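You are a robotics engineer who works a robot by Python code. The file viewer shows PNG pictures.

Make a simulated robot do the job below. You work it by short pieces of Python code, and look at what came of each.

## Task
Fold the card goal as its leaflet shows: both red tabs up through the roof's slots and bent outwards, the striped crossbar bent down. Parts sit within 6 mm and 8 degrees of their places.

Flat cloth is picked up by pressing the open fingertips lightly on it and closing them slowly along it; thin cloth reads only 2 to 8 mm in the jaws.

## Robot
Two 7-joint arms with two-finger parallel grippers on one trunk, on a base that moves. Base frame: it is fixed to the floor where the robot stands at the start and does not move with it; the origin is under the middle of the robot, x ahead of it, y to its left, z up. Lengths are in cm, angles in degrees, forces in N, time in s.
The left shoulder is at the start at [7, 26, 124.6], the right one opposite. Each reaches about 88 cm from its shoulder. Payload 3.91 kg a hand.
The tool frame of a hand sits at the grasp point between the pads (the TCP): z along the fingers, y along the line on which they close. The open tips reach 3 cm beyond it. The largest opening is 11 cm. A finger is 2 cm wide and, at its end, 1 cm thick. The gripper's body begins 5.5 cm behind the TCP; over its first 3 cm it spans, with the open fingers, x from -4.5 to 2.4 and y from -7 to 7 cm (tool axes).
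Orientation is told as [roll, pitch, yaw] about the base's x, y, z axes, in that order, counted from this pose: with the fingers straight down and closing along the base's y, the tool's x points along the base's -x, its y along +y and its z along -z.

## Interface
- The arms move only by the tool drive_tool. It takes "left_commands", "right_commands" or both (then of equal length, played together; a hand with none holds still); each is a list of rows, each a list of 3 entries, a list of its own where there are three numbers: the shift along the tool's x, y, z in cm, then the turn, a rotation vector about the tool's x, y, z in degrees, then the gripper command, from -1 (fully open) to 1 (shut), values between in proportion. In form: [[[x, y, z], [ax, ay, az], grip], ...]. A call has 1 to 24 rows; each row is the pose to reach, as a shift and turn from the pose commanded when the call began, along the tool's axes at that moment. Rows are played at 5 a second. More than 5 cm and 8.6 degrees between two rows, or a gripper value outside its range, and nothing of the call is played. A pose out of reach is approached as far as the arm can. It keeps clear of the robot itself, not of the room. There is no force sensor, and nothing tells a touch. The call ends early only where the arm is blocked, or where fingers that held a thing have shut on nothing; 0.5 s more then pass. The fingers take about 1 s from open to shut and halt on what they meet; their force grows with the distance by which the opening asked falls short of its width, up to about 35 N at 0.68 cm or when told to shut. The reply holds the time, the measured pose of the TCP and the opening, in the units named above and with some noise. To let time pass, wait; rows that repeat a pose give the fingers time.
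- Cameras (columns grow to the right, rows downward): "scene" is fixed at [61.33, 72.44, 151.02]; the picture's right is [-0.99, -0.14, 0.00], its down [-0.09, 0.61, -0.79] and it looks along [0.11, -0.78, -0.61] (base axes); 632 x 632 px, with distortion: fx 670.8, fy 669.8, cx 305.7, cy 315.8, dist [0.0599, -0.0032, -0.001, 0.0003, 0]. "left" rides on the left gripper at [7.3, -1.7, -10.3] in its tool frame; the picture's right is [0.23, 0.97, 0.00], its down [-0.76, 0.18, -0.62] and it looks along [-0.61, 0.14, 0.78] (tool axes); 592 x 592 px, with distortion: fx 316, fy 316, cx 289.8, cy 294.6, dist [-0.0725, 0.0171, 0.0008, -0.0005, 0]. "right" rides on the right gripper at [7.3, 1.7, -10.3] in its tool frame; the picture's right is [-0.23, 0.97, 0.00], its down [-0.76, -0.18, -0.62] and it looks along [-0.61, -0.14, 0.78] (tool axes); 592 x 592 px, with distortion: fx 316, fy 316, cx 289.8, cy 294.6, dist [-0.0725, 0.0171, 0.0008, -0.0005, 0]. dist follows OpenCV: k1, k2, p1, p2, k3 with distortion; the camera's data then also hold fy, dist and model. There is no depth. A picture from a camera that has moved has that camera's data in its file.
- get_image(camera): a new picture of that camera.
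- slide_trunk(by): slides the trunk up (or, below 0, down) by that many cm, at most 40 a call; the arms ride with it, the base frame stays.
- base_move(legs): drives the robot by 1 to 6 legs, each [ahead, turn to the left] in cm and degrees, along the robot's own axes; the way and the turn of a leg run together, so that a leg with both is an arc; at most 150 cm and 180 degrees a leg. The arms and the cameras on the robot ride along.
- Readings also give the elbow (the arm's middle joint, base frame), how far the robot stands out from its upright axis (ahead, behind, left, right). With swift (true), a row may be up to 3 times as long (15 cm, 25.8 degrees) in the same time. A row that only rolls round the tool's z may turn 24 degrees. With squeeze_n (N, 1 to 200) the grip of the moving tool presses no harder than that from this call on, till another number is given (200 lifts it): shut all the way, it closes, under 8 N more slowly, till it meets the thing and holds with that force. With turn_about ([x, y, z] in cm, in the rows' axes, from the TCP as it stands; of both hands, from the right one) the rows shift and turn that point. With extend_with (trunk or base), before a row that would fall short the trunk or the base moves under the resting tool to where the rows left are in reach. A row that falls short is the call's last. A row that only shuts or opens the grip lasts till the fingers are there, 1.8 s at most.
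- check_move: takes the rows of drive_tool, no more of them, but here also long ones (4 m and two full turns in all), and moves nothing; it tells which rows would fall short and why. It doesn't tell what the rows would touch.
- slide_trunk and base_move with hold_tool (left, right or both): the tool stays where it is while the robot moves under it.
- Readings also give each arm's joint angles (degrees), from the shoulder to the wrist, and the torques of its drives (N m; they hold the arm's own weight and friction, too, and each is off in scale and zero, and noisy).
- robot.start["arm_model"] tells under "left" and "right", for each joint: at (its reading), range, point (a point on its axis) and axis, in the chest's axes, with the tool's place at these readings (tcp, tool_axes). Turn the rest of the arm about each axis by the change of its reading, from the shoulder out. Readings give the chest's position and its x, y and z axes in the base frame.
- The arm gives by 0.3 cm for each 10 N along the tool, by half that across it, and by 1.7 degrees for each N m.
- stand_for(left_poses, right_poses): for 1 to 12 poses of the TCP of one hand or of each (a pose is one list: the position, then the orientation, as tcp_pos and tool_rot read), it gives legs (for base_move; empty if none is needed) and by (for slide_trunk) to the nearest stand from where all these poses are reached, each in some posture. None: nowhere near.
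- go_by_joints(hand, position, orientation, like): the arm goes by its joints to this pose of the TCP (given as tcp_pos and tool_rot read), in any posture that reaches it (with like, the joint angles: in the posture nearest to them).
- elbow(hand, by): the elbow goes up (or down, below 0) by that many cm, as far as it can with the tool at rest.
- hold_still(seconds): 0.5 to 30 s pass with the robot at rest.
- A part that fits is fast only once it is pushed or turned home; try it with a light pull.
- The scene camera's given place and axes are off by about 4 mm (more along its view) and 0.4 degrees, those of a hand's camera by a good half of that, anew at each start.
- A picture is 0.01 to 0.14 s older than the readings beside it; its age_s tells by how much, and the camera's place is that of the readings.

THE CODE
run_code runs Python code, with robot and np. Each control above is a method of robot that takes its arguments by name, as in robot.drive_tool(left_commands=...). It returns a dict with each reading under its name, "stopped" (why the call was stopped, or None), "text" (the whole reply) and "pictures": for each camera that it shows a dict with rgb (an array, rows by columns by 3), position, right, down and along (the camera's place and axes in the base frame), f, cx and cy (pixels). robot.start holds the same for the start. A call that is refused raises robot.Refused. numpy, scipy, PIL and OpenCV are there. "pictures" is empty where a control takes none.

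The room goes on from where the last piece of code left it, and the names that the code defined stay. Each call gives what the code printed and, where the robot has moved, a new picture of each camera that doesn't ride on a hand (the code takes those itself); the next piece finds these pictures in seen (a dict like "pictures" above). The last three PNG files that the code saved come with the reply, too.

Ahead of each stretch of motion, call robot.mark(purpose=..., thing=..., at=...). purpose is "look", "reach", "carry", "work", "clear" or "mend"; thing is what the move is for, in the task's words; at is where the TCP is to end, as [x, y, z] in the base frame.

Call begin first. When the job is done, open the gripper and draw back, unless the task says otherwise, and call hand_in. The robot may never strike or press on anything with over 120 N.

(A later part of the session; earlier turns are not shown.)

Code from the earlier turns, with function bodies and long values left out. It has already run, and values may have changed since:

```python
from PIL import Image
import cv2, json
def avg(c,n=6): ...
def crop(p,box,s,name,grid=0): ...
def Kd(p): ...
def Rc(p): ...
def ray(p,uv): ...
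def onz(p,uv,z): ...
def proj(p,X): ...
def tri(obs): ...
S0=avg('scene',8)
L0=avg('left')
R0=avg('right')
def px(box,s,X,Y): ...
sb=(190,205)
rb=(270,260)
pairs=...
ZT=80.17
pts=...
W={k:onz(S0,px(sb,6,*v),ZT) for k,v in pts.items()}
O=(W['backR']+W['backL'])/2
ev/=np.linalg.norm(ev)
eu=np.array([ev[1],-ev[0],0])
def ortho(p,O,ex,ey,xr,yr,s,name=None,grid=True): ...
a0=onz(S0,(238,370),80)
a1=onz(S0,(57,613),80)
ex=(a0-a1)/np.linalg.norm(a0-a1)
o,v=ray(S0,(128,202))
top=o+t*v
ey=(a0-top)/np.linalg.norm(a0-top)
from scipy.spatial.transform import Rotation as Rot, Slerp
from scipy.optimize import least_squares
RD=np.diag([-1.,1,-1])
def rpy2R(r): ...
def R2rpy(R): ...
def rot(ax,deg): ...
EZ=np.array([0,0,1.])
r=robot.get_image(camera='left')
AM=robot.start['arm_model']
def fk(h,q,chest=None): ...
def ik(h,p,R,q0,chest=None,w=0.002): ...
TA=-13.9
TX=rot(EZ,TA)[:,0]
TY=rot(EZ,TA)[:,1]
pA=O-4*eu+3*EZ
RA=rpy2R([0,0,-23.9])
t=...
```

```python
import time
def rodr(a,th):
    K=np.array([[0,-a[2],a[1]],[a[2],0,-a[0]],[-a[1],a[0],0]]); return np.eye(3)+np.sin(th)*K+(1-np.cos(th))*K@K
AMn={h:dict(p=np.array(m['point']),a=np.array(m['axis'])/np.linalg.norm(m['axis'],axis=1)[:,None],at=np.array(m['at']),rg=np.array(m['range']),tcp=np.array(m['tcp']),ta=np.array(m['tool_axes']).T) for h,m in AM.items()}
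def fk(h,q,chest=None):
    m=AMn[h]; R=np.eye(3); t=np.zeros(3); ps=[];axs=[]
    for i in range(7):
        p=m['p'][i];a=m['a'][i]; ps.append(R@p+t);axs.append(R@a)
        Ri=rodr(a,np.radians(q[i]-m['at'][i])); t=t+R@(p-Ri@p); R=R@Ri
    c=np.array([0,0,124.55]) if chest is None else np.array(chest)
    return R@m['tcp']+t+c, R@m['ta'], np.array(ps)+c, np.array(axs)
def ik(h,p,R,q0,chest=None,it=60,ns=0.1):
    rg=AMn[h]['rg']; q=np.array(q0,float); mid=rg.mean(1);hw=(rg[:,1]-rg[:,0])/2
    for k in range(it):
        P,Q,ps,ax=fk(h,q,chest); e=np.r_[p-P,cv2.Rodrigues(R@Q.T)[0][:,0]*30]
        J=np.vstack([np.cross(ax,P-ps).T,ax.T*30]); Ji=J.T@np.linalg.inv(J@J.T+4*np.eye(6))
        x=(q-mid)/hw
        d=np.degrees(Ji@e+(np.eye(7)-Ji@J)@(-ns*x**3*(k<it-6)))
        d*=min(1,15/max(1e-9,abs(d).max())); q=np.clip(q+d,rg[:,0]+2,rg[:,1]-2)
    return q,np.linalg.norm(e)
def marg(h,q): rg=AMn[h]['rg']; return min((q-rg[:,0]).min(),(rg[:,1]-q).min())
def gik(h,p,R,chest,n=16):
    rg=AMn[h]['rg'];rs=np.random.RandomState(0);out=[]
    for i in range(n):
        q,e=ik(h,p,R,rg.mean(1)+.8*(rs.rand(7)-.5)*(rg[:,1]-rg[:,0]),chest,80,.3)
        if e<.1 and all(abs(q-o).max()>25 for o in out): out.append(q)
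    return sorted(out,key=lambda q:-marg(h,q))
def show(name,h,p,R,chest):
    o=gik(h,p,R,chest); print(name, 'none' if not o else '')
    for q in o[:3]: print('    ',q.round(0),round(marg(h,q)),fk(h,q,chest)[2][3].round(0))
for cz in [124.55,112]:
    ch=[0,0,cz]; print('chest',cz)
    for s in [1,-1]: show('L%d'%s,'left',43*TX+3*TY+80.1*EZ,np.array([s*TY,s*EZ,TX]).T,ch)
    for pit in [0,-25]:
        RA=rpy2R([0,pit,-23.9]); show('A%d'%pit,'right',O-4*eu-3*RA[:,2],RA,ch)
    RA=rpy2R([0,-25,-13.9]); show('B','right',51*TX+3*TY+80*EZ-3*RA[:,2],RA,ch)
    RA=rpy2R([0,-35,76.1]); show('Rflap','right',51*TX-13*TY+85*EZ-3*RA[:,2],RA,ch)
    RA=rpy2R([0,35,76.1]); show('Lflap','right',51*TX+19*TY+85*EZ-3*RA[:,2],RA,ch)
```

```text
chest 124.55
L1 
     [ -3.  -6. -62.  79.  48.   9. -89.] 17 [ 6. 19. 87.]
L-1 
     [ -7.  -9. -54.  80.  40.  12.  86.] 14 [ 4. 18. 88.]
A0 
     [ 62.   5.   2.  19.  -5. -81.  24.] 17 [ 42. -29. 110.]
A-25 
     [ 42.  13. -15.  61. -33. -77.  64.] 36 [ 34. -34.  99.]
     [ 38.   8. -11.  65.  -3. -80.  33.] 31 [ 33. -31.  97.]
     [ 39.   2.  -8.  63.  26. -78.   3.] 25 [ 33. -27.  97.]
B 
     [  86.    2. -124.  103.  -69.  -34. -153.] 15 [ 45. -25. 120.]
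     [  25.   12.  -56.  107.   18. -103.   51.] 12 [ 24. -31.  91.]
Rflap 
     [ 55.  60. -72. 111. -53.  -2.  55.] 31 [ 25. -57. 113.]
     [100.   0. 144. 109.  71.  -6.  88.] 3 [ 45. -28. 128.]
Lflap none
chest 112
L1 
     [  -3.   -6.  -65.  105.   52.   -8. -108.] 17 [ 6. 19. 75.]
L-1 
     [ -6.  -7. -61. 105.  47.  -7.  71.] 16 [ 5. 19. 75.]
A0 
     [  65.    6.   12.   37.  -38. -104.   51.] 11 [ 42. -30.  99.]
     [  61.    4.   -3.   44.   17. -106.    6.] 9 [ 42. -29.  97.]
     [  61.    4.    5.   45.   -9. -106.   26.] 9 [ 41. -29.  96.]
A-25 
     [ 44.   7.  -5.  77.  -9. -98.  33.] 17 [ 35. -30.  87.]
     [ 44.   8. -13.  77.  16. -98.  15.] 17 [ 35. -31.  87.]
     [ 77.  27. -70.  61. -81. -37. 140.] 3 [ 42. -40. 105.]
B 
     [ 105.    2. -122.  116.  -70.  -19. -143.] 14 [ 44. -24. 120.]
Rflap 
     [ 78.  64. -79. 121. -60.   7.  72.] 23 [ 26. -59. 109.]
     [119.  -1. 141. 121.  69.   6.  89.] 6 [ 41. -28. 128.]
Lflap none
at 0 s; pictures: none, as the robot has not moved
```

```python
def T(p,R): M=np.eye(4);M[:3,:3]=R;M[:3,3]=p;return M
def tipT(tip,R): return T(np.array(tip,float)-3*R[:,2],R)
def pl(M): return [float(x) for x in np.r_[M[:3,3],R2rpy(M[:3,:3])]]
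GL=tipT([-9.2,0,0],np.array([[0,-1,0],[0,0,-1],[1,0,0.]]).T)
ch=[0,0,124.55]
for ty in [0,6]:
    F=41.4*TX+ty*TY+80.1*EZ; C0=T(F+13*eu,rot(EZ,-23.9)); C1=C0.copy(); C1[2,3]+=10
    C2=C1@T([0,0,0],rot([1,0,0],40))
    Ls={'pre':C0@T([-7,0,0],np.eye(3))@GL,'pinch':C0@GL,'up':C1@GL,'roll':C2@GL}
    Rs={'A':T(O,rot(EZ,-23.9))@tipT([-3,0,0],rpy2R([0,-15,0])),'A90':T(O,rot(EZ,-23.9))@tipT([-3,0,0],rpy2R([0,0,90])),'B':C0@tipT([-3,0,0],rpy2R([0,-15,0])),'B90':C0@tipT([-3,0,0],rpy2R([0,0,90])),'Rf':C1@tipT([-4,-16,-1],rpy2R([0,-40,90])),'Rf2':C1@tipT([-4,-7,8],rpy2R([0,-40,90])),
        'Lf':C2@tipT([-4,16,-1],rpy2R([0,35,90])),'Lf2':C2@tipT([-4,7,8],rpy2R([0,25,90])),'Bk':C1@tipT([7,-7,-1],rpy2R([0,-60,90])),'Bk2':C1@tipT([0,-6,16],rpy2R([0,-60,100])),'Roof':C0@tipT([-8,0,9],rpy2R([0,-10,90]))}
    print('=====',ty,C0[:3,3])
    for k,M in Ls.items(): show(k,'left',M[:3,3],M[:3,:3],ch); print('      ',robot.stand_for(left_poses=[pl(M)])['text'].replace('\n',' '))
    for k,M in Rs.items(): show(k,'right',M[:3,3],M[:3,:3],ch); print('      ',robot.stand_for(right_poses=[pl(M)])['text'].replace('\n',' '))
```

```text
===== 0 [ 52.07 -15.21  80.1 ]
pre 
     [-14.   0. -59.  91.  35.  12.  84.] 23 [-0. 23. 87.]
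       legs: [] by: 0.0
pinch 
     [ -6.  -5. -57.  82.  33.  10.  87.] 18 [ 5. 20. 87.]
       legs: [] by: 0.0
up 
     [ -4.  -3. -63. 102.  39.  -7.  78.] 20 [ 6. 21. 87.]
       legs: [] by: 0.0
roll 
     [ -3.  -3. -65. 102.  41.  -7.  38.] 20 [ 6. 21. 87.]
       legs: [] by: 0.0
A 
     [ 51.  11.  -9.  43. -38. -77.  61.] 34 [ 38. -32. 104.]
     [ 47.   6.  -4.  50.  -5. -83.  28.] 29 [ 37. -29. 101.]
     [ 49.   0.  -1.  46.  30. -80.  -6.] 23 [ 38. -26. 102.]
       legs: [[7.5, 0.0]] by: -10.0
A90 none
       legs: [[0.0, -26.6], [16.77, 0.0], [0.0, 26.6]] by: 0.0
B 
     [  87.   11. -121.  103.  -66.  -23. -154.] 18 [ 44. -31. 121.]
     [  20.    9.  -41.  107.   19. -111.   45.] 4 [ 22. -30.  90.]
       legs: [] by: 0.0
B90 
     [  81.   18. -107.   94.  -71.  -10.   99.] 13 [ 43. -35. 118.]
       legs: [] by: 0.0
Rf 
     [ 38.  72. -55. 124. -48.  -4.  62.] 20 [ 17. -61. 115.]
     [105.  14. 145. 124.  71.  -6.  75.] 2 [ 43. -37. 132.]
       legs: [] by: 0.0
Rf2 
     [ 72.  62. -75. 130. -55.  -6.  87.] 14 [ 27. -58. 119.]
       legs: [] by: 0.0
Lf 
     [ 106.    4. -107.   89.  -70.   15.  109.] 14 [ 44. -26. 134.]
       legs: [[0.0, 15.0]] by: 0.0
Lf2 
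     [ 105.   31. -101.  119.  -67.    4.  112.] 17 [ 40. -43. 133.]
       legs: [] by: 0.0
Bk 
     [ 40.  57. -54.  96. -39.  15.  48.] 45 [ 23. -56. 108.]
       legs: [] by: 0.0
Bk2 
     [ 63.  66. -59. 117. -45.  19.  70.] 27 [ 24. -59. 118.]
     [ 84.  68. -89. 118. -31.  20.  72.] 26 [ 24. -60. 123.]
       legs: [] by: 0.0
Roof 
     [  91.   25. -105.  118.  -67.  -11.  115.] 17 [ 43. -39. 124.]
       legs: [] by: 0.0
===== 6 [53.52 -9.38 80.1 ]
pre 
     [-14.   8. -56.  97.  33.  10.  88.] 31 [-0. 29. 87.]
       legs: [] by: 0.0
pinch 
     [ -6.   2. -54.  89.  30.   7.  90.] 25 [ 5. 25. 87.]
       legs: [] by: 0.0
up 
     [ -4.   4. -60. 109.  36. -10.  82.] 27 [ 6. 26. 87.]
       legs: [] by: 0.0
roll 
     [ -2.   5. -61. 108.  38. -10.  42.] 28 [ 7. 27. 87.]
       legs: [] by: 0.0
A 
     [ 51.  11.  -9.  43. -38. -77.  61.] 34 [ 38. -32. 104.]
     [ 47.   6.  -4.  50.  -5. -83.  28.] 29 [ 37. -29. 101.]
     [ 49.   0.  -1.  46.  30. -80.  -6.] 23 [ 38. -26. 102.]
       legs: [[7.5, 0.0]] by: -10.0
A90 none
       legs: [[0.0, -26.6], [16.77, 0.0], [0.0, 26.6]] by: 0.0
B 
     [  88.    2. -122.   95.  -65.  -18. -153.] 19 [ 45. -25. 121.]
     [  25.    4.  -46.   99.   18. -110.   50.] 5 [ 25. -26.  91.]
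       legs: [] by: 0.0
B90 
     [  81.    9. -106.   85.  -71.   -8.   99.] 13 [ 44. -29. 118.]
       legs: [[0.0, -90.0], [-7.5, 0.0], [0.0, 90.0]] by: 0.0
Rf 
     [ 49.  64. -66. 126. -48. -11.  70.] 18 [ 22. -59. 113.]
       legs: [] by: 0.0
Rf2 
     [ 77.  52. -80. 129. -55. -12.  94.] 15 [ 32. -54. 119.]
       legs: [] by: 0.0
Lf 
     [ 105.   -6. -107.   75.  -71.   18.  106.] 13 [ 43. -19. 133.]
       legs: [[0.0, 15.0]] by: 0.0
Lf2 
     [ 104.   22. -101.  112.  -66.    4.  115.] 18 [ 42. -37. 133.]
       legs: [] by: -10.0
Bk 
     [ 43.  50. -55.  96. -39.   8.  51.] 45 [ 26. -53. 107.]
       legs: [] by: 0.0
Bk2 
     [ 66.  57. -62. 118. -45.  12.  74.] 26 [ 28. -56. 117.]
     [ 113.   53. -135.  119.   -2.   14.   82.] 12 [ 30. -55. 132.]
       legs: [] by: 0.0
Roof 
     [  91.   16. -105.  110.  -67.   -9.  117.] 17 [ 44. -33. 124.]
       legs: [] by: 10.0
at 0 s; pictures: scene
```

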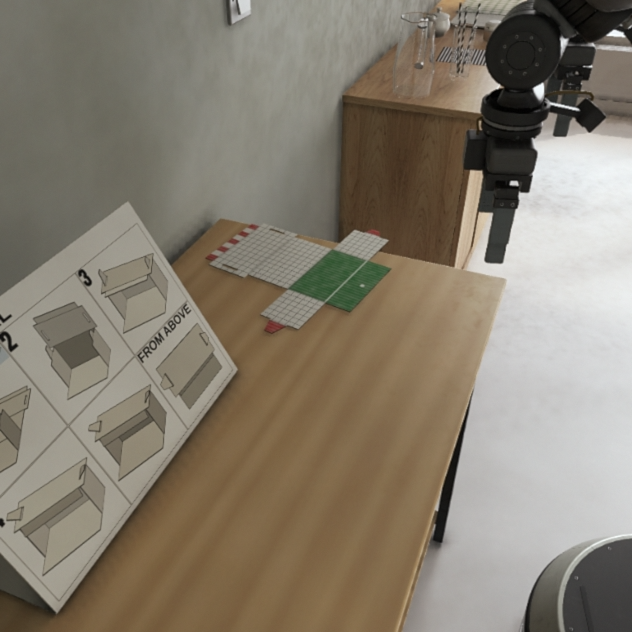

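```python
F=41.4*TX-1*TY+80.1*EZ; C0=T(F+13*eu,rot(EZ,-23.9)); CS=T(O,rot(EZ,-23.9))
for rp in [[0,-30,30],[0,-35,45],[0,-35,60],[0,-40,75]]:
    G=tipT([-4,0,0],rpy2R(rp))
    for k,M in [('A',CS@G),('B',C0@G)]: show(k+str(rp),'right',M[:3,3],M[:3,:3],ch)
    print(robot.stand_for(right_poses=[pl(CS@G),pl(C0@G)])['text'].replace('\n',' '))
st=robot.start
CMD={h:T(st[h+'_tcp_pos'],rpy2R([0,0,0])) for h in ['left','right']}
GRIP={'left':-1,'right':-1}
def row(M0,M,g):
    D=np.linalg.inv(M0)@M
    return [[float(x) for x in D[:3,3]],[float(x) for x in Rot.from_matrix(D[:3,:3]).as_rotvec(degrees=True)],float(g)]
def chk(h,Ms): print(robot.check_move(**{h+'_commands':[row(CMD[h],M,GRIP[h]) for M in Ms]})['text'])
G=tipT([-4,0,0],rpy2R([0,-35,45]))
chk('right',[CS@G,C0@G])
chk('left',[T([0,0,18],np.eye(3))@C0@T([-7,0,0],np.eye(3))@GL,C0@T([-7,0,0],np.eye(3))@GL,C0@GL])
```

```text
A[0, -30, 30] 
     [ 37.  14.  -2.  65. -45. -66.  36.] 37 [ 32. -35.  97.]
     [ 44.  24. -25.  62. -54. -51.  63.] 30 [ 33. -40. 101.]
     [ 34.   3.  12.  69. -20. -74.   2.] 26 [ 31. -29.  95.]
B[0, -30, 30] 
     [  6.  11. -30. 119.   0. -91.  26.] 24 [ 13. -32.  88.]
     [ 10.  16. -42. 118.  26. -91.  14.] 24 [ 16. -35.  89.]
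     [ 65.  26. -96. 116. -79. -57. 170.] 2 [ 39. -40. 109.]
legs: [[7.5, 0.0]] by: 0.0
A[0, -35, 45] 
     [ 46.  31. -36.  62. -52. -32.  56.] 32 [ 33. -44. 103.]
     [ 36.   8.  17.  63. -47. -64.   9.] 31 [ 31. -32.  96.]
     [ 39.  22. -10.  61. -55. -47.  38.] 29 [ 32. -39.  99.]
B[0, -35, 45] 
     [ 40.  36. -66. 119. -61. -62. 114.] 23 [ 29. -46. 101.]
     [ -3. -11. -11. 120.  27. -83. -42.] 12 [  8. -18.  87.]
     [ -4. -14.   1. 120. -10. -83. -17.] 9 [  7. -17.  88.]
legs: [[7.5, 0.0]] by: 0.0
A[0, -35, 60] 
     [ 55.  33. -50.  52. -54. -13.  49.] 30 [ 35. -45. 107.]
     [ 43.  15.  11.  49. -61. -54.   8.] 23 [ 34. -37. 100.]
     [ 42.  -2.  40.  59. -33. -78. -38.] 21 [ 34. -27.  98.]
B[0, -35, 60] 
     [ 40.  41. -65. 117. -51. -49.  92.] 27 [ 27. -49. 102.]
     [  2. -19.  -1. 117.  48. -93. -87.] 4 [ 12. -14.  89.]
legs: [[7.5, 0.0]] by: 0.0
A[0, -40, 75] 
     [ 62.  32. -67.  39. -52.  12.  37.] 32 [ 37. -44. 110.]
     [ 48.  12.  35.  33. -58. -64. -28.] 26 [ 36. -36. 102.]
     [ 53.  20.   5.  25. -65. -39.  -9.] 19 [ 37. -39. 106.]
B[0, -40, 75] 
     [ 34.  44. -59. 114. -44. -34.  68.] 30 [ 25. -51. 102.]
legs: [[7.5, 0.0]] by: -10.0
right hand would fall short: row 1, 2 (row 1: joint 1, 2 at its end (1 is at the shoulder); short by 14.3 cm and 13.0 degrees; another posture of the arm reaches the last pose; with extend_with the robot looks for a place from which the rows are in reach)
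left hand would fall short: row 1, 2, 3 (row 1: the arm would meet the robot's body; short by 8.7 cm and 44.0 degrees; another posture of the arm reaches the last pose; with extend_with the robot looks for a place from which the rows are in reach)
at 0 s; pictures: scene
```

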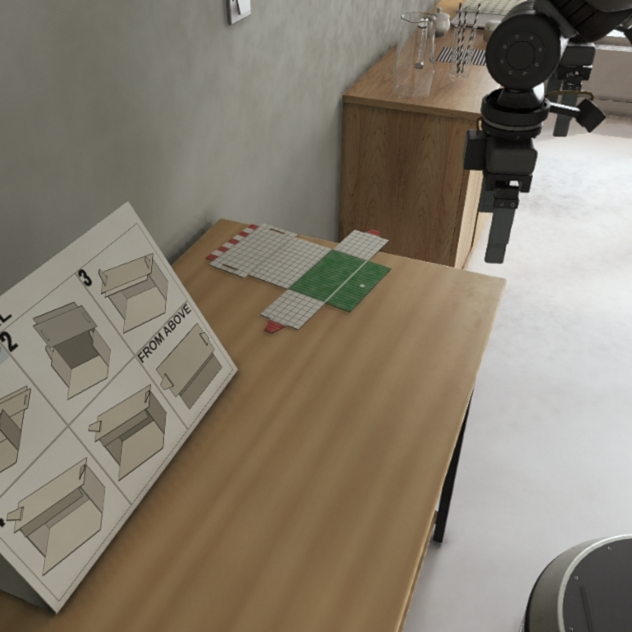

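```python
I3=np.eye(3)
def Tr(x,y,z): return T([x,y,z],I3)
def meas(r,h): return T(r[h+'_tcp_pos'],rpy2R(r[h+'_tool_rot']))
M=C0@Tr(-7,0,16)@GL
q=gik('left',M[:3,3],M[:3,:3],ch)[0]; print(q,pl(M))
robot.mark(purpose='reach',thing='card goal (apron of its floor)',at=pl(M)[:3])
r=robot.go_by_joints(hand='left',position=pl(M)[:3],orientation=pl(M)[3:],like=[float(x) for x in q]); print(r['text'])
CMD['left']=M
L1=avg('left'); crop(L1,(0,0,592,592),2,'a.png')
ortho(L1,a0,ex,ey,(-46,2),(-34,2),20,'c.png');
```

```text
[-12.75  -2.18 -68.34 119.03  43.48 -10.54  62.87] [34.28074414617259, -8.400476954568717, 96.1, -90.0, 0.0, 66.1]
Traceback (most recent call last):
  File "code9", line 8, in <module>
    r=robot.go_by_joints(hand='left',position=pl(M)[:3],orientation=pl(M)[3:],like=[float(x) for x in q]); print(r['text'])
Refused: it found no way there; nothing moved
at 0 s; pictures: scene
```

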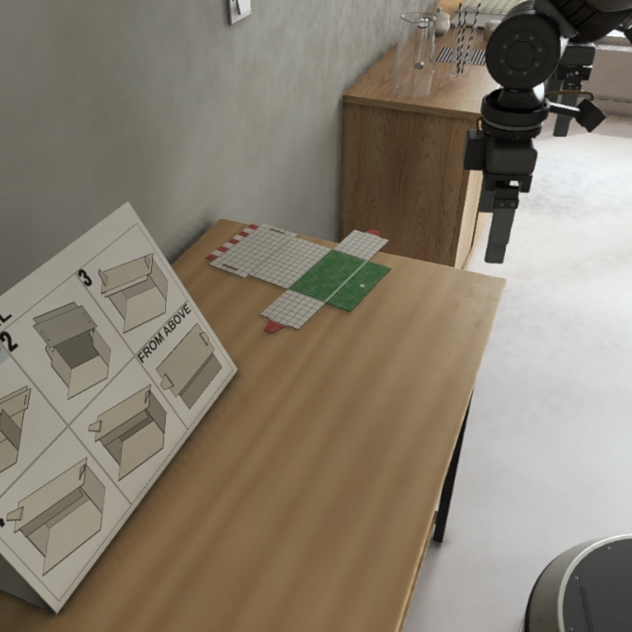

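```python
def jpath(h,q0,q1):
    for t in np.linspace(0,1,7):
        P,R,ps,_=fk(h,q0+(q1-q0)*t); print('   ',P.round(0),ps[3].round(0),ps[5].round(0))
qL=np.array(st['left_joint angles']); qR=np.array(st['right_joint angles'])
for d in [(-7,0,16),(-7,14,16),(-7,24,16)]:
    M=C0@Tr(*d)@GL; q=gik('left',M[:3,3],M[:3,:3],ch)[0]; print(d,q); jpath('left',qL,q)
G=tipT([-4,0,0],rpy2R([0,-35,55])); M=CS@Tr(-4,-2,12)@G
q,e=ik('right',M[:3,3],M[:3,:3],[55,40,-55,70,-54,-20,60],ch); print(q,e); jpath('right',qR,q)
```

```text
(-7, 0, 16) [-12.75  -2.18 -68.34 119.03  43.48 -10.54  62.87]
    [ 49.  -1. 111.] [ 36.  18. 148.] [ 49.  -1. 130.]
    [ 36. -12. 100.] [ 43.  18. 135.] [ 44.  -6. 116.]
    [ 23. -21. 102.] [ 44.  19. 120.] [ 36.  -9. 109.]
    [ 19. -25. 110.] [ 39.  19. 105.] [ 29. -10. 106.]
    [ 24. -24. 115.] [29. 20. 94.] [ 25.  -9. 104.]
    [ 33. -18. 110.] [15. 21. 88.] [ 22.  -6. 101.]
    [34. -8. 96.] [-0. 22. 88.] [17. -1. 96.]
(-7, 14, 16) [ -7.34  15.93 -56.61 129.76  36.55 -19.77  78.9 ]
    [ 49.  -1. 111.] [ 36.  18. 148.] [ 49.  -1. 130.]
    [ 37. -12. 102.] [ 43.  20. 136.] [ 44.  -5. 118.]
    [ 27. -19. 104.] [ 45.  23. 121.] [ 38.  -6. 112.]
    [ 25. -22. 111.] [ 41.  25. 107.] [ 34.  -5. 108.]
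    [ 32. -18. 114.] [31. 28. 96.] [ 31.  -1. 105.]
    [ 39.  -9. 108.] [18. 31. 89.] [ 28.   5. 101.]
    [40.  4. 96.] [ 4. 34. 88.] [23. 12. 96.]
(-7, 24, 16) [ -3.76  31.16 -48.1  130.62  30.01 -20.59  98.08]
    [ 49.  -1. 111.] [ 36.  18. 148.] [ 49.  -1. 130.]
    [ 39. -11. 103.] [ 43.  22. 136.] [ 45.  -3. 119.]
    [ 31. -17. 106.] [ 45.  26. 122.] [ 41.  -3. 114.]
    [ 32. -18. 111.] [ 41.  30. 108.] [ 38.  -1. 110.]
    [ 39. -13. 112.] [32. 35. 98.] [ 36.   5. 105.]
    [ 45.  -1. 106.] [20. 39. 91.] [ 33.  13. 100.]
    [44. 14. 96.] [ 7. 44. 91.] [27. 21. 96.]
[ 67.18  48.09 -66.28  84.98 -58.72 -14.52  83.62] 2.4920608800310663e-12
    [ 36. -41. 110.] [ 18. -55. 146.] [ 36. -42. 129.]
    [ 39. -48. 110.] [ 12. -60. 140.] [ 35. -50. 128.]
    [ 42. -52. 106.] [  9. -63. 132.] [ 35. -56. 123.]
    [ 46. -52. 101.] [ 11. -64. 124.] [ 37. -57. 117.]
    [ 52. -48.  96.] [ 16. -62. 117.] [ 43. -54. 111.]
    [ 59. -41.  93.] [ 24. -58. 114.] [ 50. -47. 109.]
    [ 66. -33.  95.] [ 33. -52. 115.] [ 57. -38. 110.]
at 0 s; pictures: none, as the robot has not moved
```

```python
GA=tipT([-4,0,0],rpy2R([0,-35,55])); M=CS@Tr(-3,-2,11)@GA
q,e=ik('right',M[:3,3],M[:3,:3],[50,40,-50,70,-50,-20,60],ch); print(q)
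robot.mark(purpose='reach',thing='card goal (green floor)',at=pl(CS@GA)[:3])
r=robot.go_by_joints(hand='right',position=pl(M)[:3],orientation=pl(M)[3:],like=[float(x) for x in q]); print(r['text'])
CMD['right']=M; print(pl(M))
R1=avg('right'); crop(R1,(0,0,592,592),2,'a.png')
```

```text
[ 65.59  46.67 -64.27  81.22 -58.49 -14.42  80.15]
time: 3.5
left_tcp_pos: [49.24, -1.3, 111.32]
left_tool_rot: [0.0, 0.0, -0.1]
left_width: 10.99
left_joint angles: [132.7, -8.6, -129.7, 94.3, -39.9, 38.9, -164.6]
left_joint torques: [27.06, 5.87, 3.13, -3.68, -0.1, 0.06, 0.04]
left_elbow: [35.5, 17.81, 148.06]
right_tcp_pos: [66.78, -32.93, 93.57]
right_tool_rot: [0.3, -34.9, 30.9]
right_width: 11.01
right_joint angles: [64.6, 46.3, -62.0, 81.0, -59.9, -15.1, 79.6]
right_joint torques: [30.15, 4.88, 6.6, 1.68, 0.91, -0.09, 0.01]
right_elbow: [32.96, -51.54, 113.84]
trunk travel left (down, up): [-75.6, 18.4]
robot x, y, heading: [-0.16, -0.28, -0.1]
stands out: [72.3, 28.4, 32.4, 59.5]
chest position: [0.03, 0.06, 124.5]
chest axes: [[1.0, 0.0, -0.0001], [0.0, 1.0, 0.0004], [0.0001, -0.0004, 1.0]]
[66.84972107097079, -32.90904910168498, 93.62745613286698, -3.1805546814635168e-15, -35.0, 31.099999999999998]
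at 4 s; pictures: scene, a.png
```

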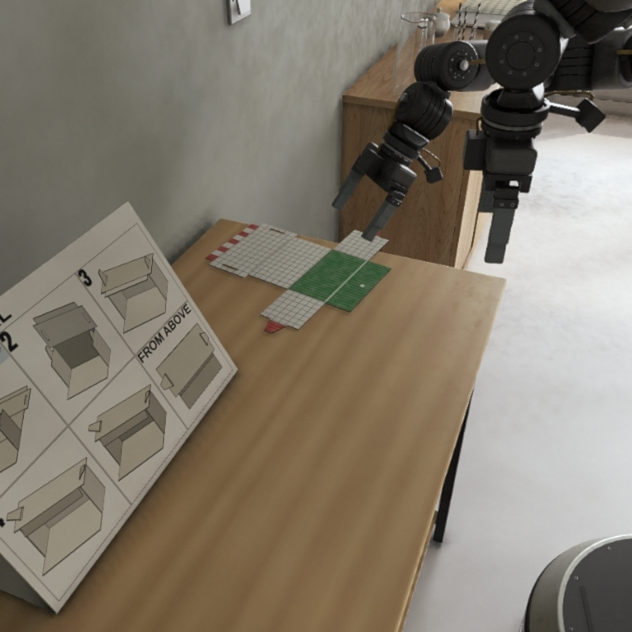

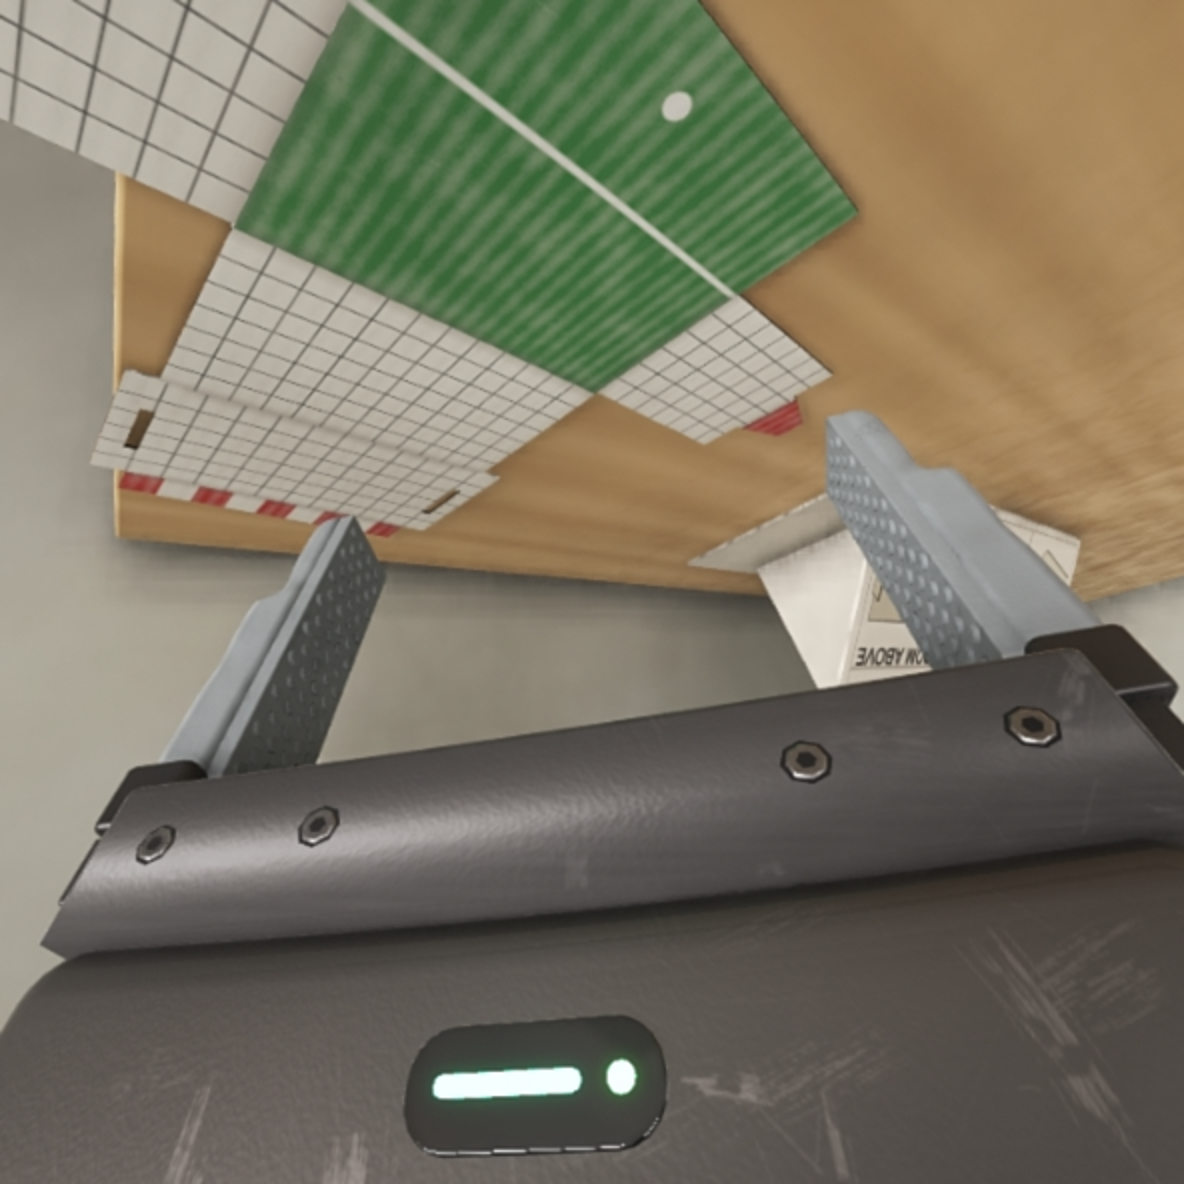

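```python
for k,a,b in [('spot',(1033,484),(677,106)),('frontL',(962,641),(858,211)),('backR',(853,265),(235,226)),('backL',(590,505),(596,393))]:
    print(k,tri([(S0,px(sb,6,*a)),(R1,px((0,0),2,*b))]))
print(tri([(R0,px(rb,6,806,246)),(R1,px((0,0),2,677,106))]))
ortho(R1,O,-ev,-eu,(-22,22),(-24,16),30,'b.png');
robot.mark(purpose='reach',thing='card goal (apron of its floor)',at=pl(C0@Tr(-7,0,16)@GL)[:3])
for d in [(-7,0,16),(-7,7,16),(-7,14,16),(-7,14,20),(-7,24,16)]:
    M=C0@Tr(*d)@GL; q=gik('left',M[:3,3],M[:3,:3],ch)[0]
    try:
        robot.mark(purpose='reach',thing='card goal (apron of its floor)',at=pl(M)[:3])
        r=robot.go_by_joints(hand='left',position=pl(M)[:3],orientation=pl(M)[3:],like=[float(x) for x in q]); print(d,r['text']); CMD['left']=M
        L1=avg('left'); crop(L1,(0,0,592,592),2,'a.png')
        ortho(L1,a0,ex,ey,(-46,2),(-34,2),20,'c.png'); break
    except robot.Refused as e: print(d,e)
```

```text
spot (array([ 65.5 , -28.61,  80.22]), [0.0, 0.0])
frontL (array([ 66.95, -20.47,  80.2 ]), [0.03, 0.03])
backR (array([ 72.39, -40.54,  80.1 ]), [0.03, 0.03])
backL (array([ 78.8 , -25.79,  80.18]), [0.11, 0.11])
(array([ 65.27, -28.82,  80.6 ]), [0.02, 0.02])
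(-7, 0, 16) it found no way there; nothing moved
(-7, 7, 16) it found no way there; nothing moved
(-7, 14, 16) it found no way there; nothing moved
(-7, 14, 20) it found no way there; nothing moved
(-7, 24, 16) time: 8.9
left_tcp_pos: [44.17, 13.52, 96.05]
left_tool_rot: [-90.2, 0.0, 66.2]
left_width: 10.99
left_joint angles: [31.0, 38.9, -102.1, 130.2, 74.0, -21.2, 99.3]
left_joint torques: [13.06, 4.21, 3.5, 5.16, 0.41, 1.04, -0.01]
left_elbow: [22.63, 47.38, 97.01]
right_tcp_pos: [66.78, -32.92, 93.57]
right_tool_rot: [0.3, -34.9, 30.8]
right_width: 11.01
right_joint angles: [64.6, 46.3, -61.9, 80.9, -59.9, -15.1, 79.6]
right_joint torques: [30.64, 3.95, 5.91, 1.58, 0.87, 0.05, -0.05]
right_elbow: [32.96, -51.54, 113.84]
trunk travel left (down, up): [-75.6, 18.4]
robot x, y, heading: [-0.16, -0.28, -0.1]
stands out: [72.3, 28.4, 54.5, 59.4]
chest position: [0.04, 0.1, 124.51]
chest axes: [[1.0, 0.0, -0.0002], [0.0, 1.0, 0.0001], [0.0002, -0.0001, 1.0]]
at 9 s; pictures: scene, b.png, a.png, c.png
```

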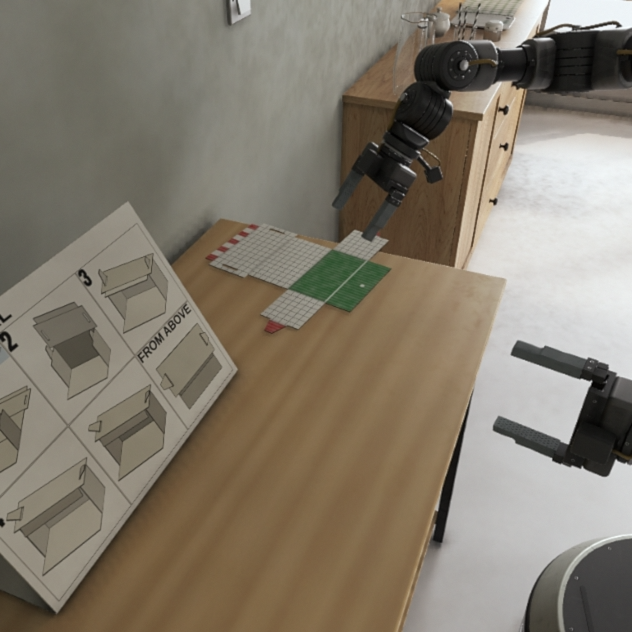

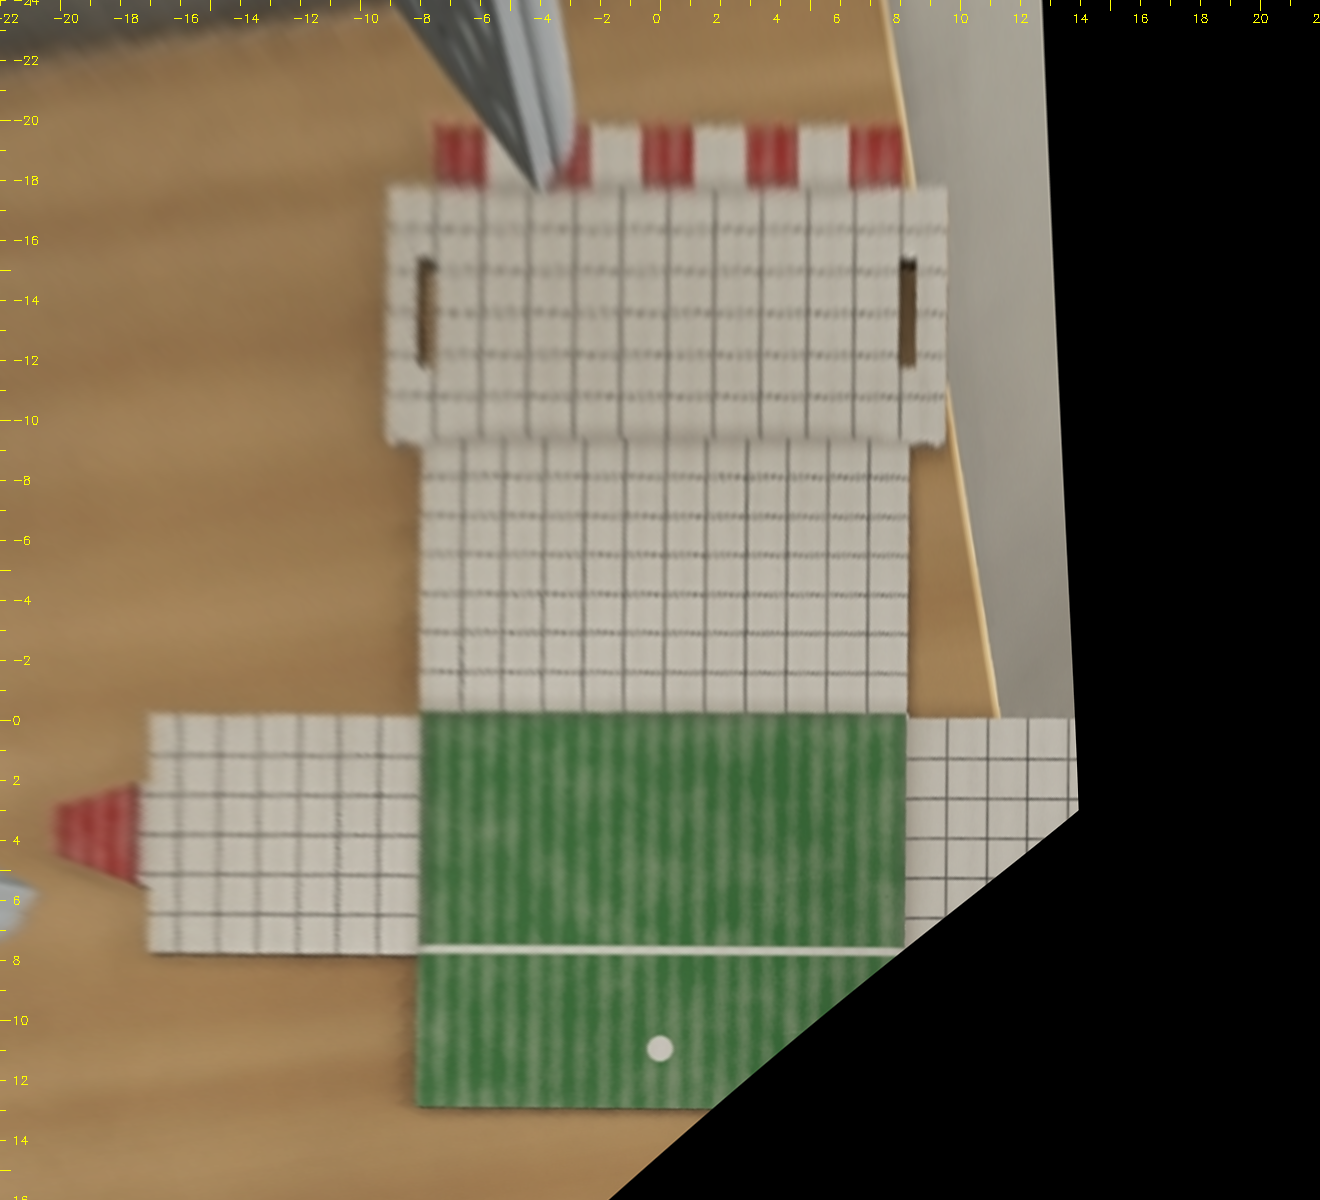

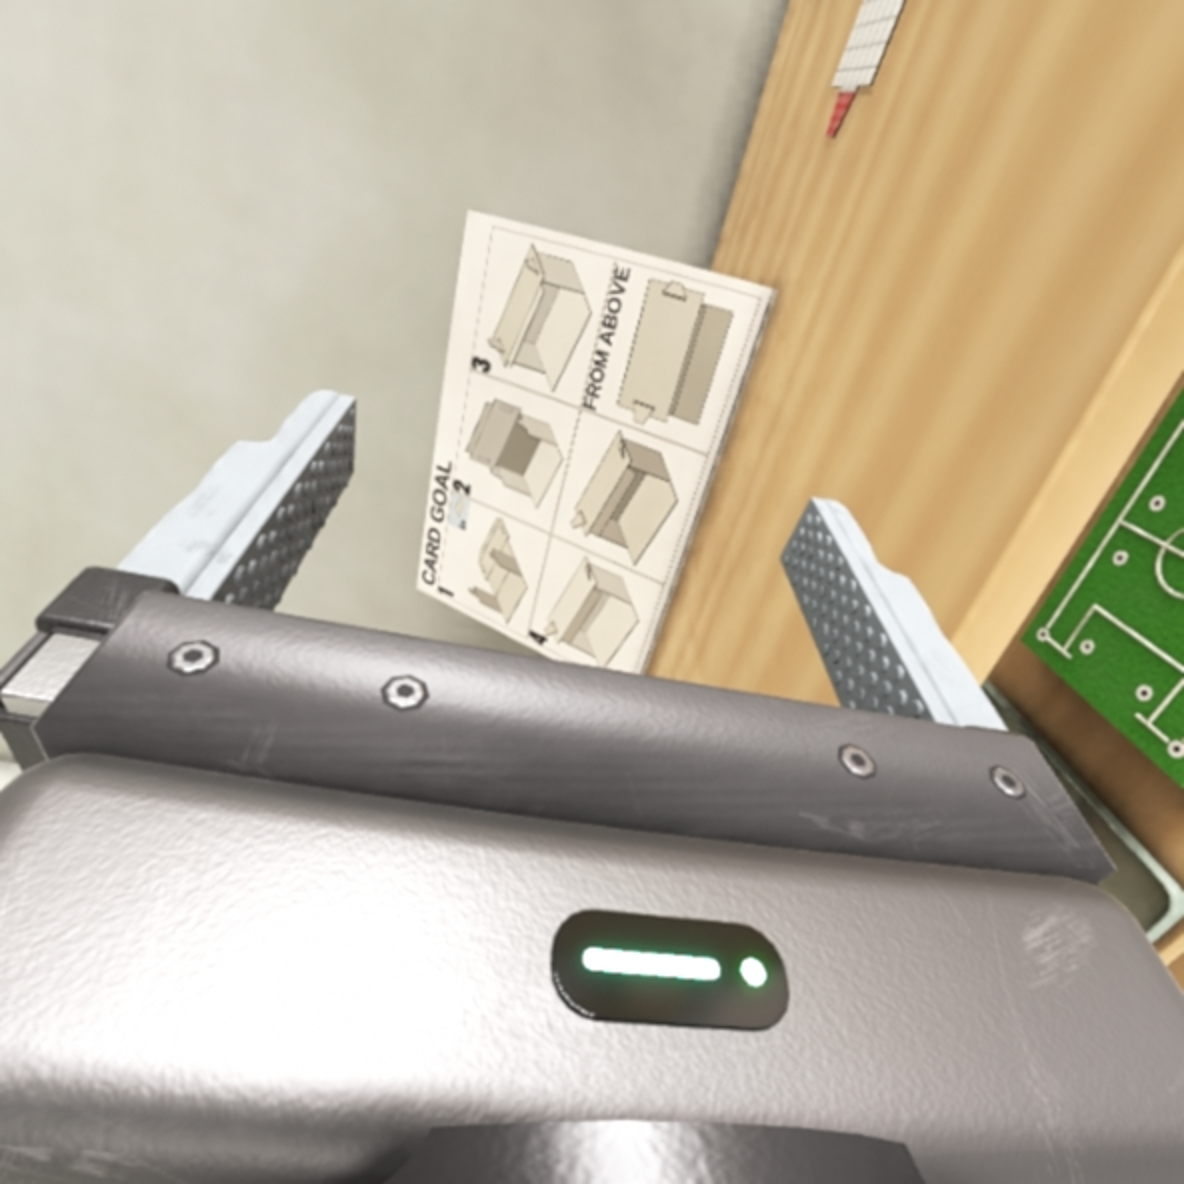

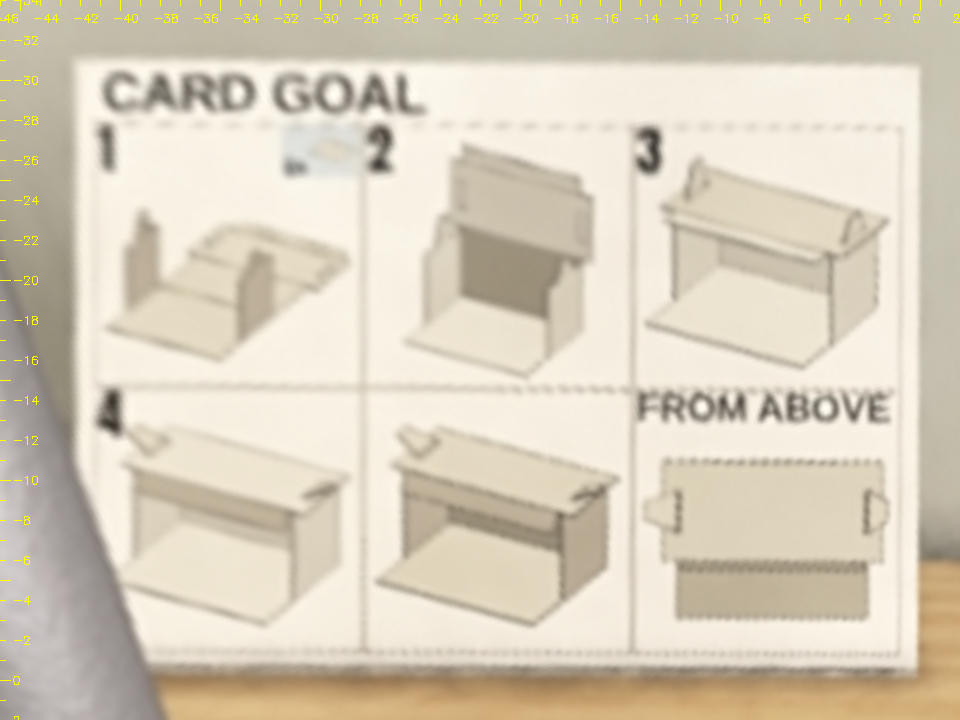

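```python
def gw(w): return float(np.clip(1-2*w/11,-1,1))
def dist(A,B): return np.linalg.norm(A[:3,3]-B[:3,3]),np.degrees(Rot.from_matrix(A[:3,:3].T@B[:3,:3]).magnitude())
def lerp(A,B,t):
    return T(A[:3,3]+(B[:3,3]-A[:3,3])*t,A[:3,:3]@Rot.from_rotvec(Rot.from_matrix(A[:3,:3].T@B[:3,:3]).as_rotvec()*t).as_matrix())
def seg(A,B,step=3,ang=7,n=None,ease=False):
    d,a=dist(A,B)
    if n is None: n=max(1,int(np.ceil(max(d/step,a/ang)*(1.3 if ease else 1))))
    ts=np.arange(1,n+1)/n
    if ease: ts=.4*ts+.6*(3*ts**2-2*ts**3)
    return [lerp(A,B,t) for t in ts]
LAST={}
def rep(r,hs=('left','right')):
    print('t',r['time'],'stopped',r['stopped'])
    for h in hs:
        m=meas(r,h); print(' ',h,np.array(r[h+'_tcp_pos']),'err',m[:3,3]-CMD[h][:3,3],Rot.from_matrix(m[:3,:3]@CMD[h][:3,:3].T).as_rotvec(degrees=True),'w',r[h+'_width'],'q',np.round(r[h+'_joint angles']),'tq',r[h+'_joint torques'])
def mkrows(h,Ms,g):
    if g is None: g=GRIP[h]
    gs=list(g) if np.ndim(g) else [g]*len(Ms)
    return [row(CMD[h],M,x) for M,x in zip(Ms,gs)],gs
def drive(L=None,R=None,gl=None,gr=None,check=True,**kw):
    a={};fin={}
    for h,Ms,g in [('left',L,gl),('right',R,gr)]:
        if Ms is not None:
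            a[h+'_commands'],gs=mkrows(h,Ms,g); fin[h]=(Ms[-1],gs[-1])
    if check:
        c=robot.check_move(**a)['text']
        if 'short' in c: raise Exception(c)
    r=robot.drive_tool(**a,**kw); LAST['r']=r
    for h,(M,g) in fin.items(): CMD[h]=M;GRIP[h]=g
    rep(r,fin.keys())
    if r['stopped']: print(r['text']); raise Exception('stopped')
    return r
C1=Tr(0,0,10)@C0
chk('left',[C0@Tr(-7,0,0)@GL,C0@GL,C1@GL,C1@T([0,0,0],rot([1,0,0],40))@GL])
RA=rpy2R([0,-35,55]); GA=T(np.array([-3.8,0,0])-RA@np.array([1,0,3.]),RA)
def atz(C,z): C=C.copy();C[2,3]=z;return C
chk('right',[atz(CS,80.2)@GA,atz(C0,80.2)@GA])
robot.mark(purpose='reach',thing='card goal (green floor)',at=pl(CS@GA)[:3])
drive(R=seg(CMD['right'],atz(CS,80.7)@GA,2.5,ease=True),gr=gw(6))
drive(R=seg(CMD['right'],atz(CS,80.1)@GA,.3))
R2=avg('right',2); crop(R2,(0,0,592,592),2,'a.png')
```

```text
every row is in reach
every row is in reach
t 10.5 stopped None
  right [ 71.2  -31.99  83.71] err [-0.09 -0.04 -0.02] [ 0.1  -0.17 -0.  ] w 6.0 q [ 60.  36. -66.  58. -47. -10.  64.] tq [33.19, 4.57, 5.37, 1.98, 0.85, 0.13, -0.05]
t 11.6 stopped None
  right [ 71.3  -31.99  83.24] err [ 0.01 -0.04  0.11] [ 0.22 -0.21  0.06] w 6.0 q [ 60.  35. -66.  57. -46. -10.  63.] tq [31.49, 4.48, 5.0, 1.42, 0.58, 0.04, 0.01]
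at 12 s; pictures: scene, a.png
```

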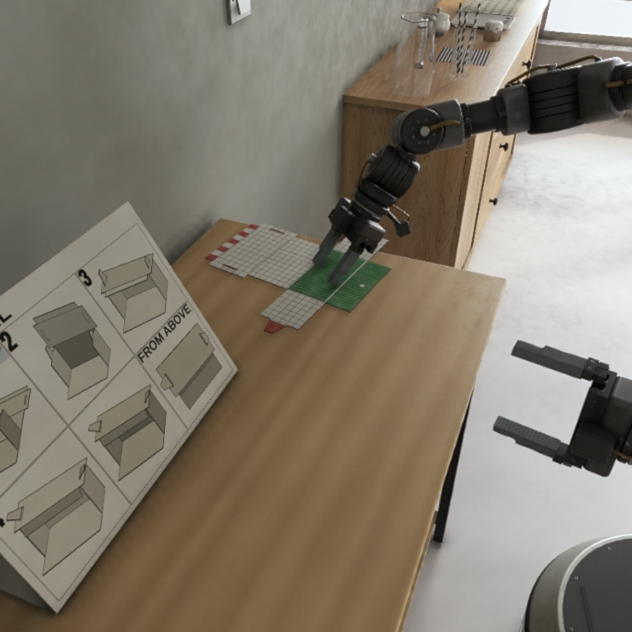

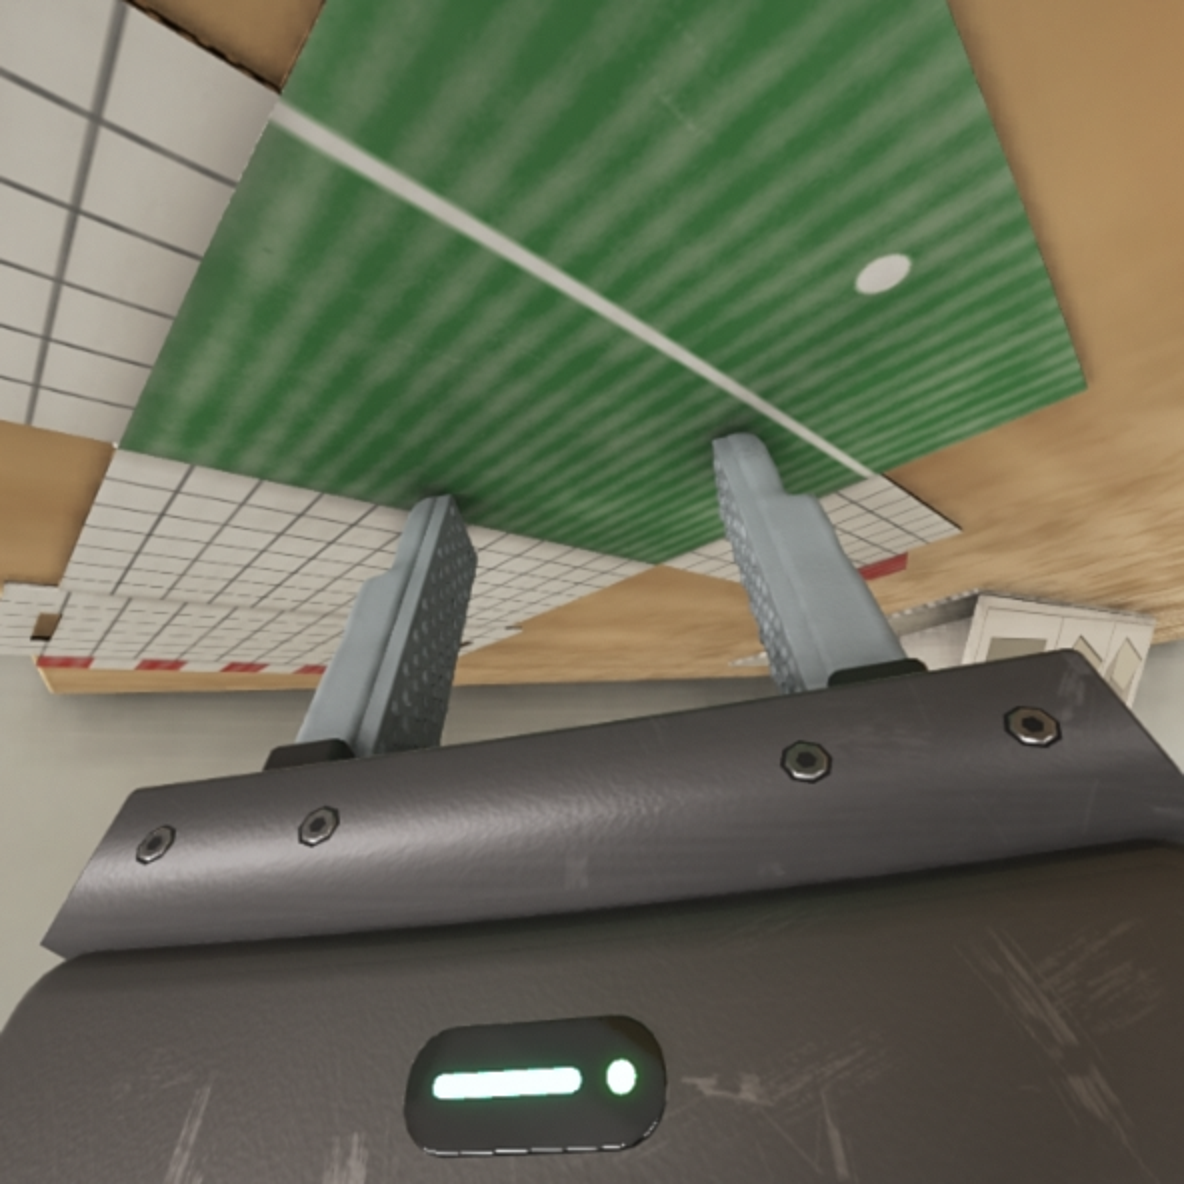

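```python
A=atz(CS,79.95)@GA;B=atz(C0,79.95)@GA
robot.mark(purpose='carry',thing='card goal',at=pl(B)[:3])
drive(R=[A]+seg(A,B,n=20,ease=True))
R3=avg('right',2); crop(R3,(0,0,592,592),2,'a.png')
S1=avg('scene'); ortho(S1,atz(C0,80.17)[:3,3],-C0[:3,1],-C0[:3,0],(-22,22),(-24,16),30,'b.png');
```

```text
t 16.3 stopped None
  right [ 47.66 -15.21  83.28] err [ 0.07 -0.1   0.3 ] [ 0.26 -0.43 -0.2 ] w 5.97 q [ 43.  40. -69. 117. -52. -52. 100.] tq [15.51, 2.69, 2.79, 2.03, 0.1, 0.81, -0.09]
at 16 s; pictures: scene, a.png, b.png
```

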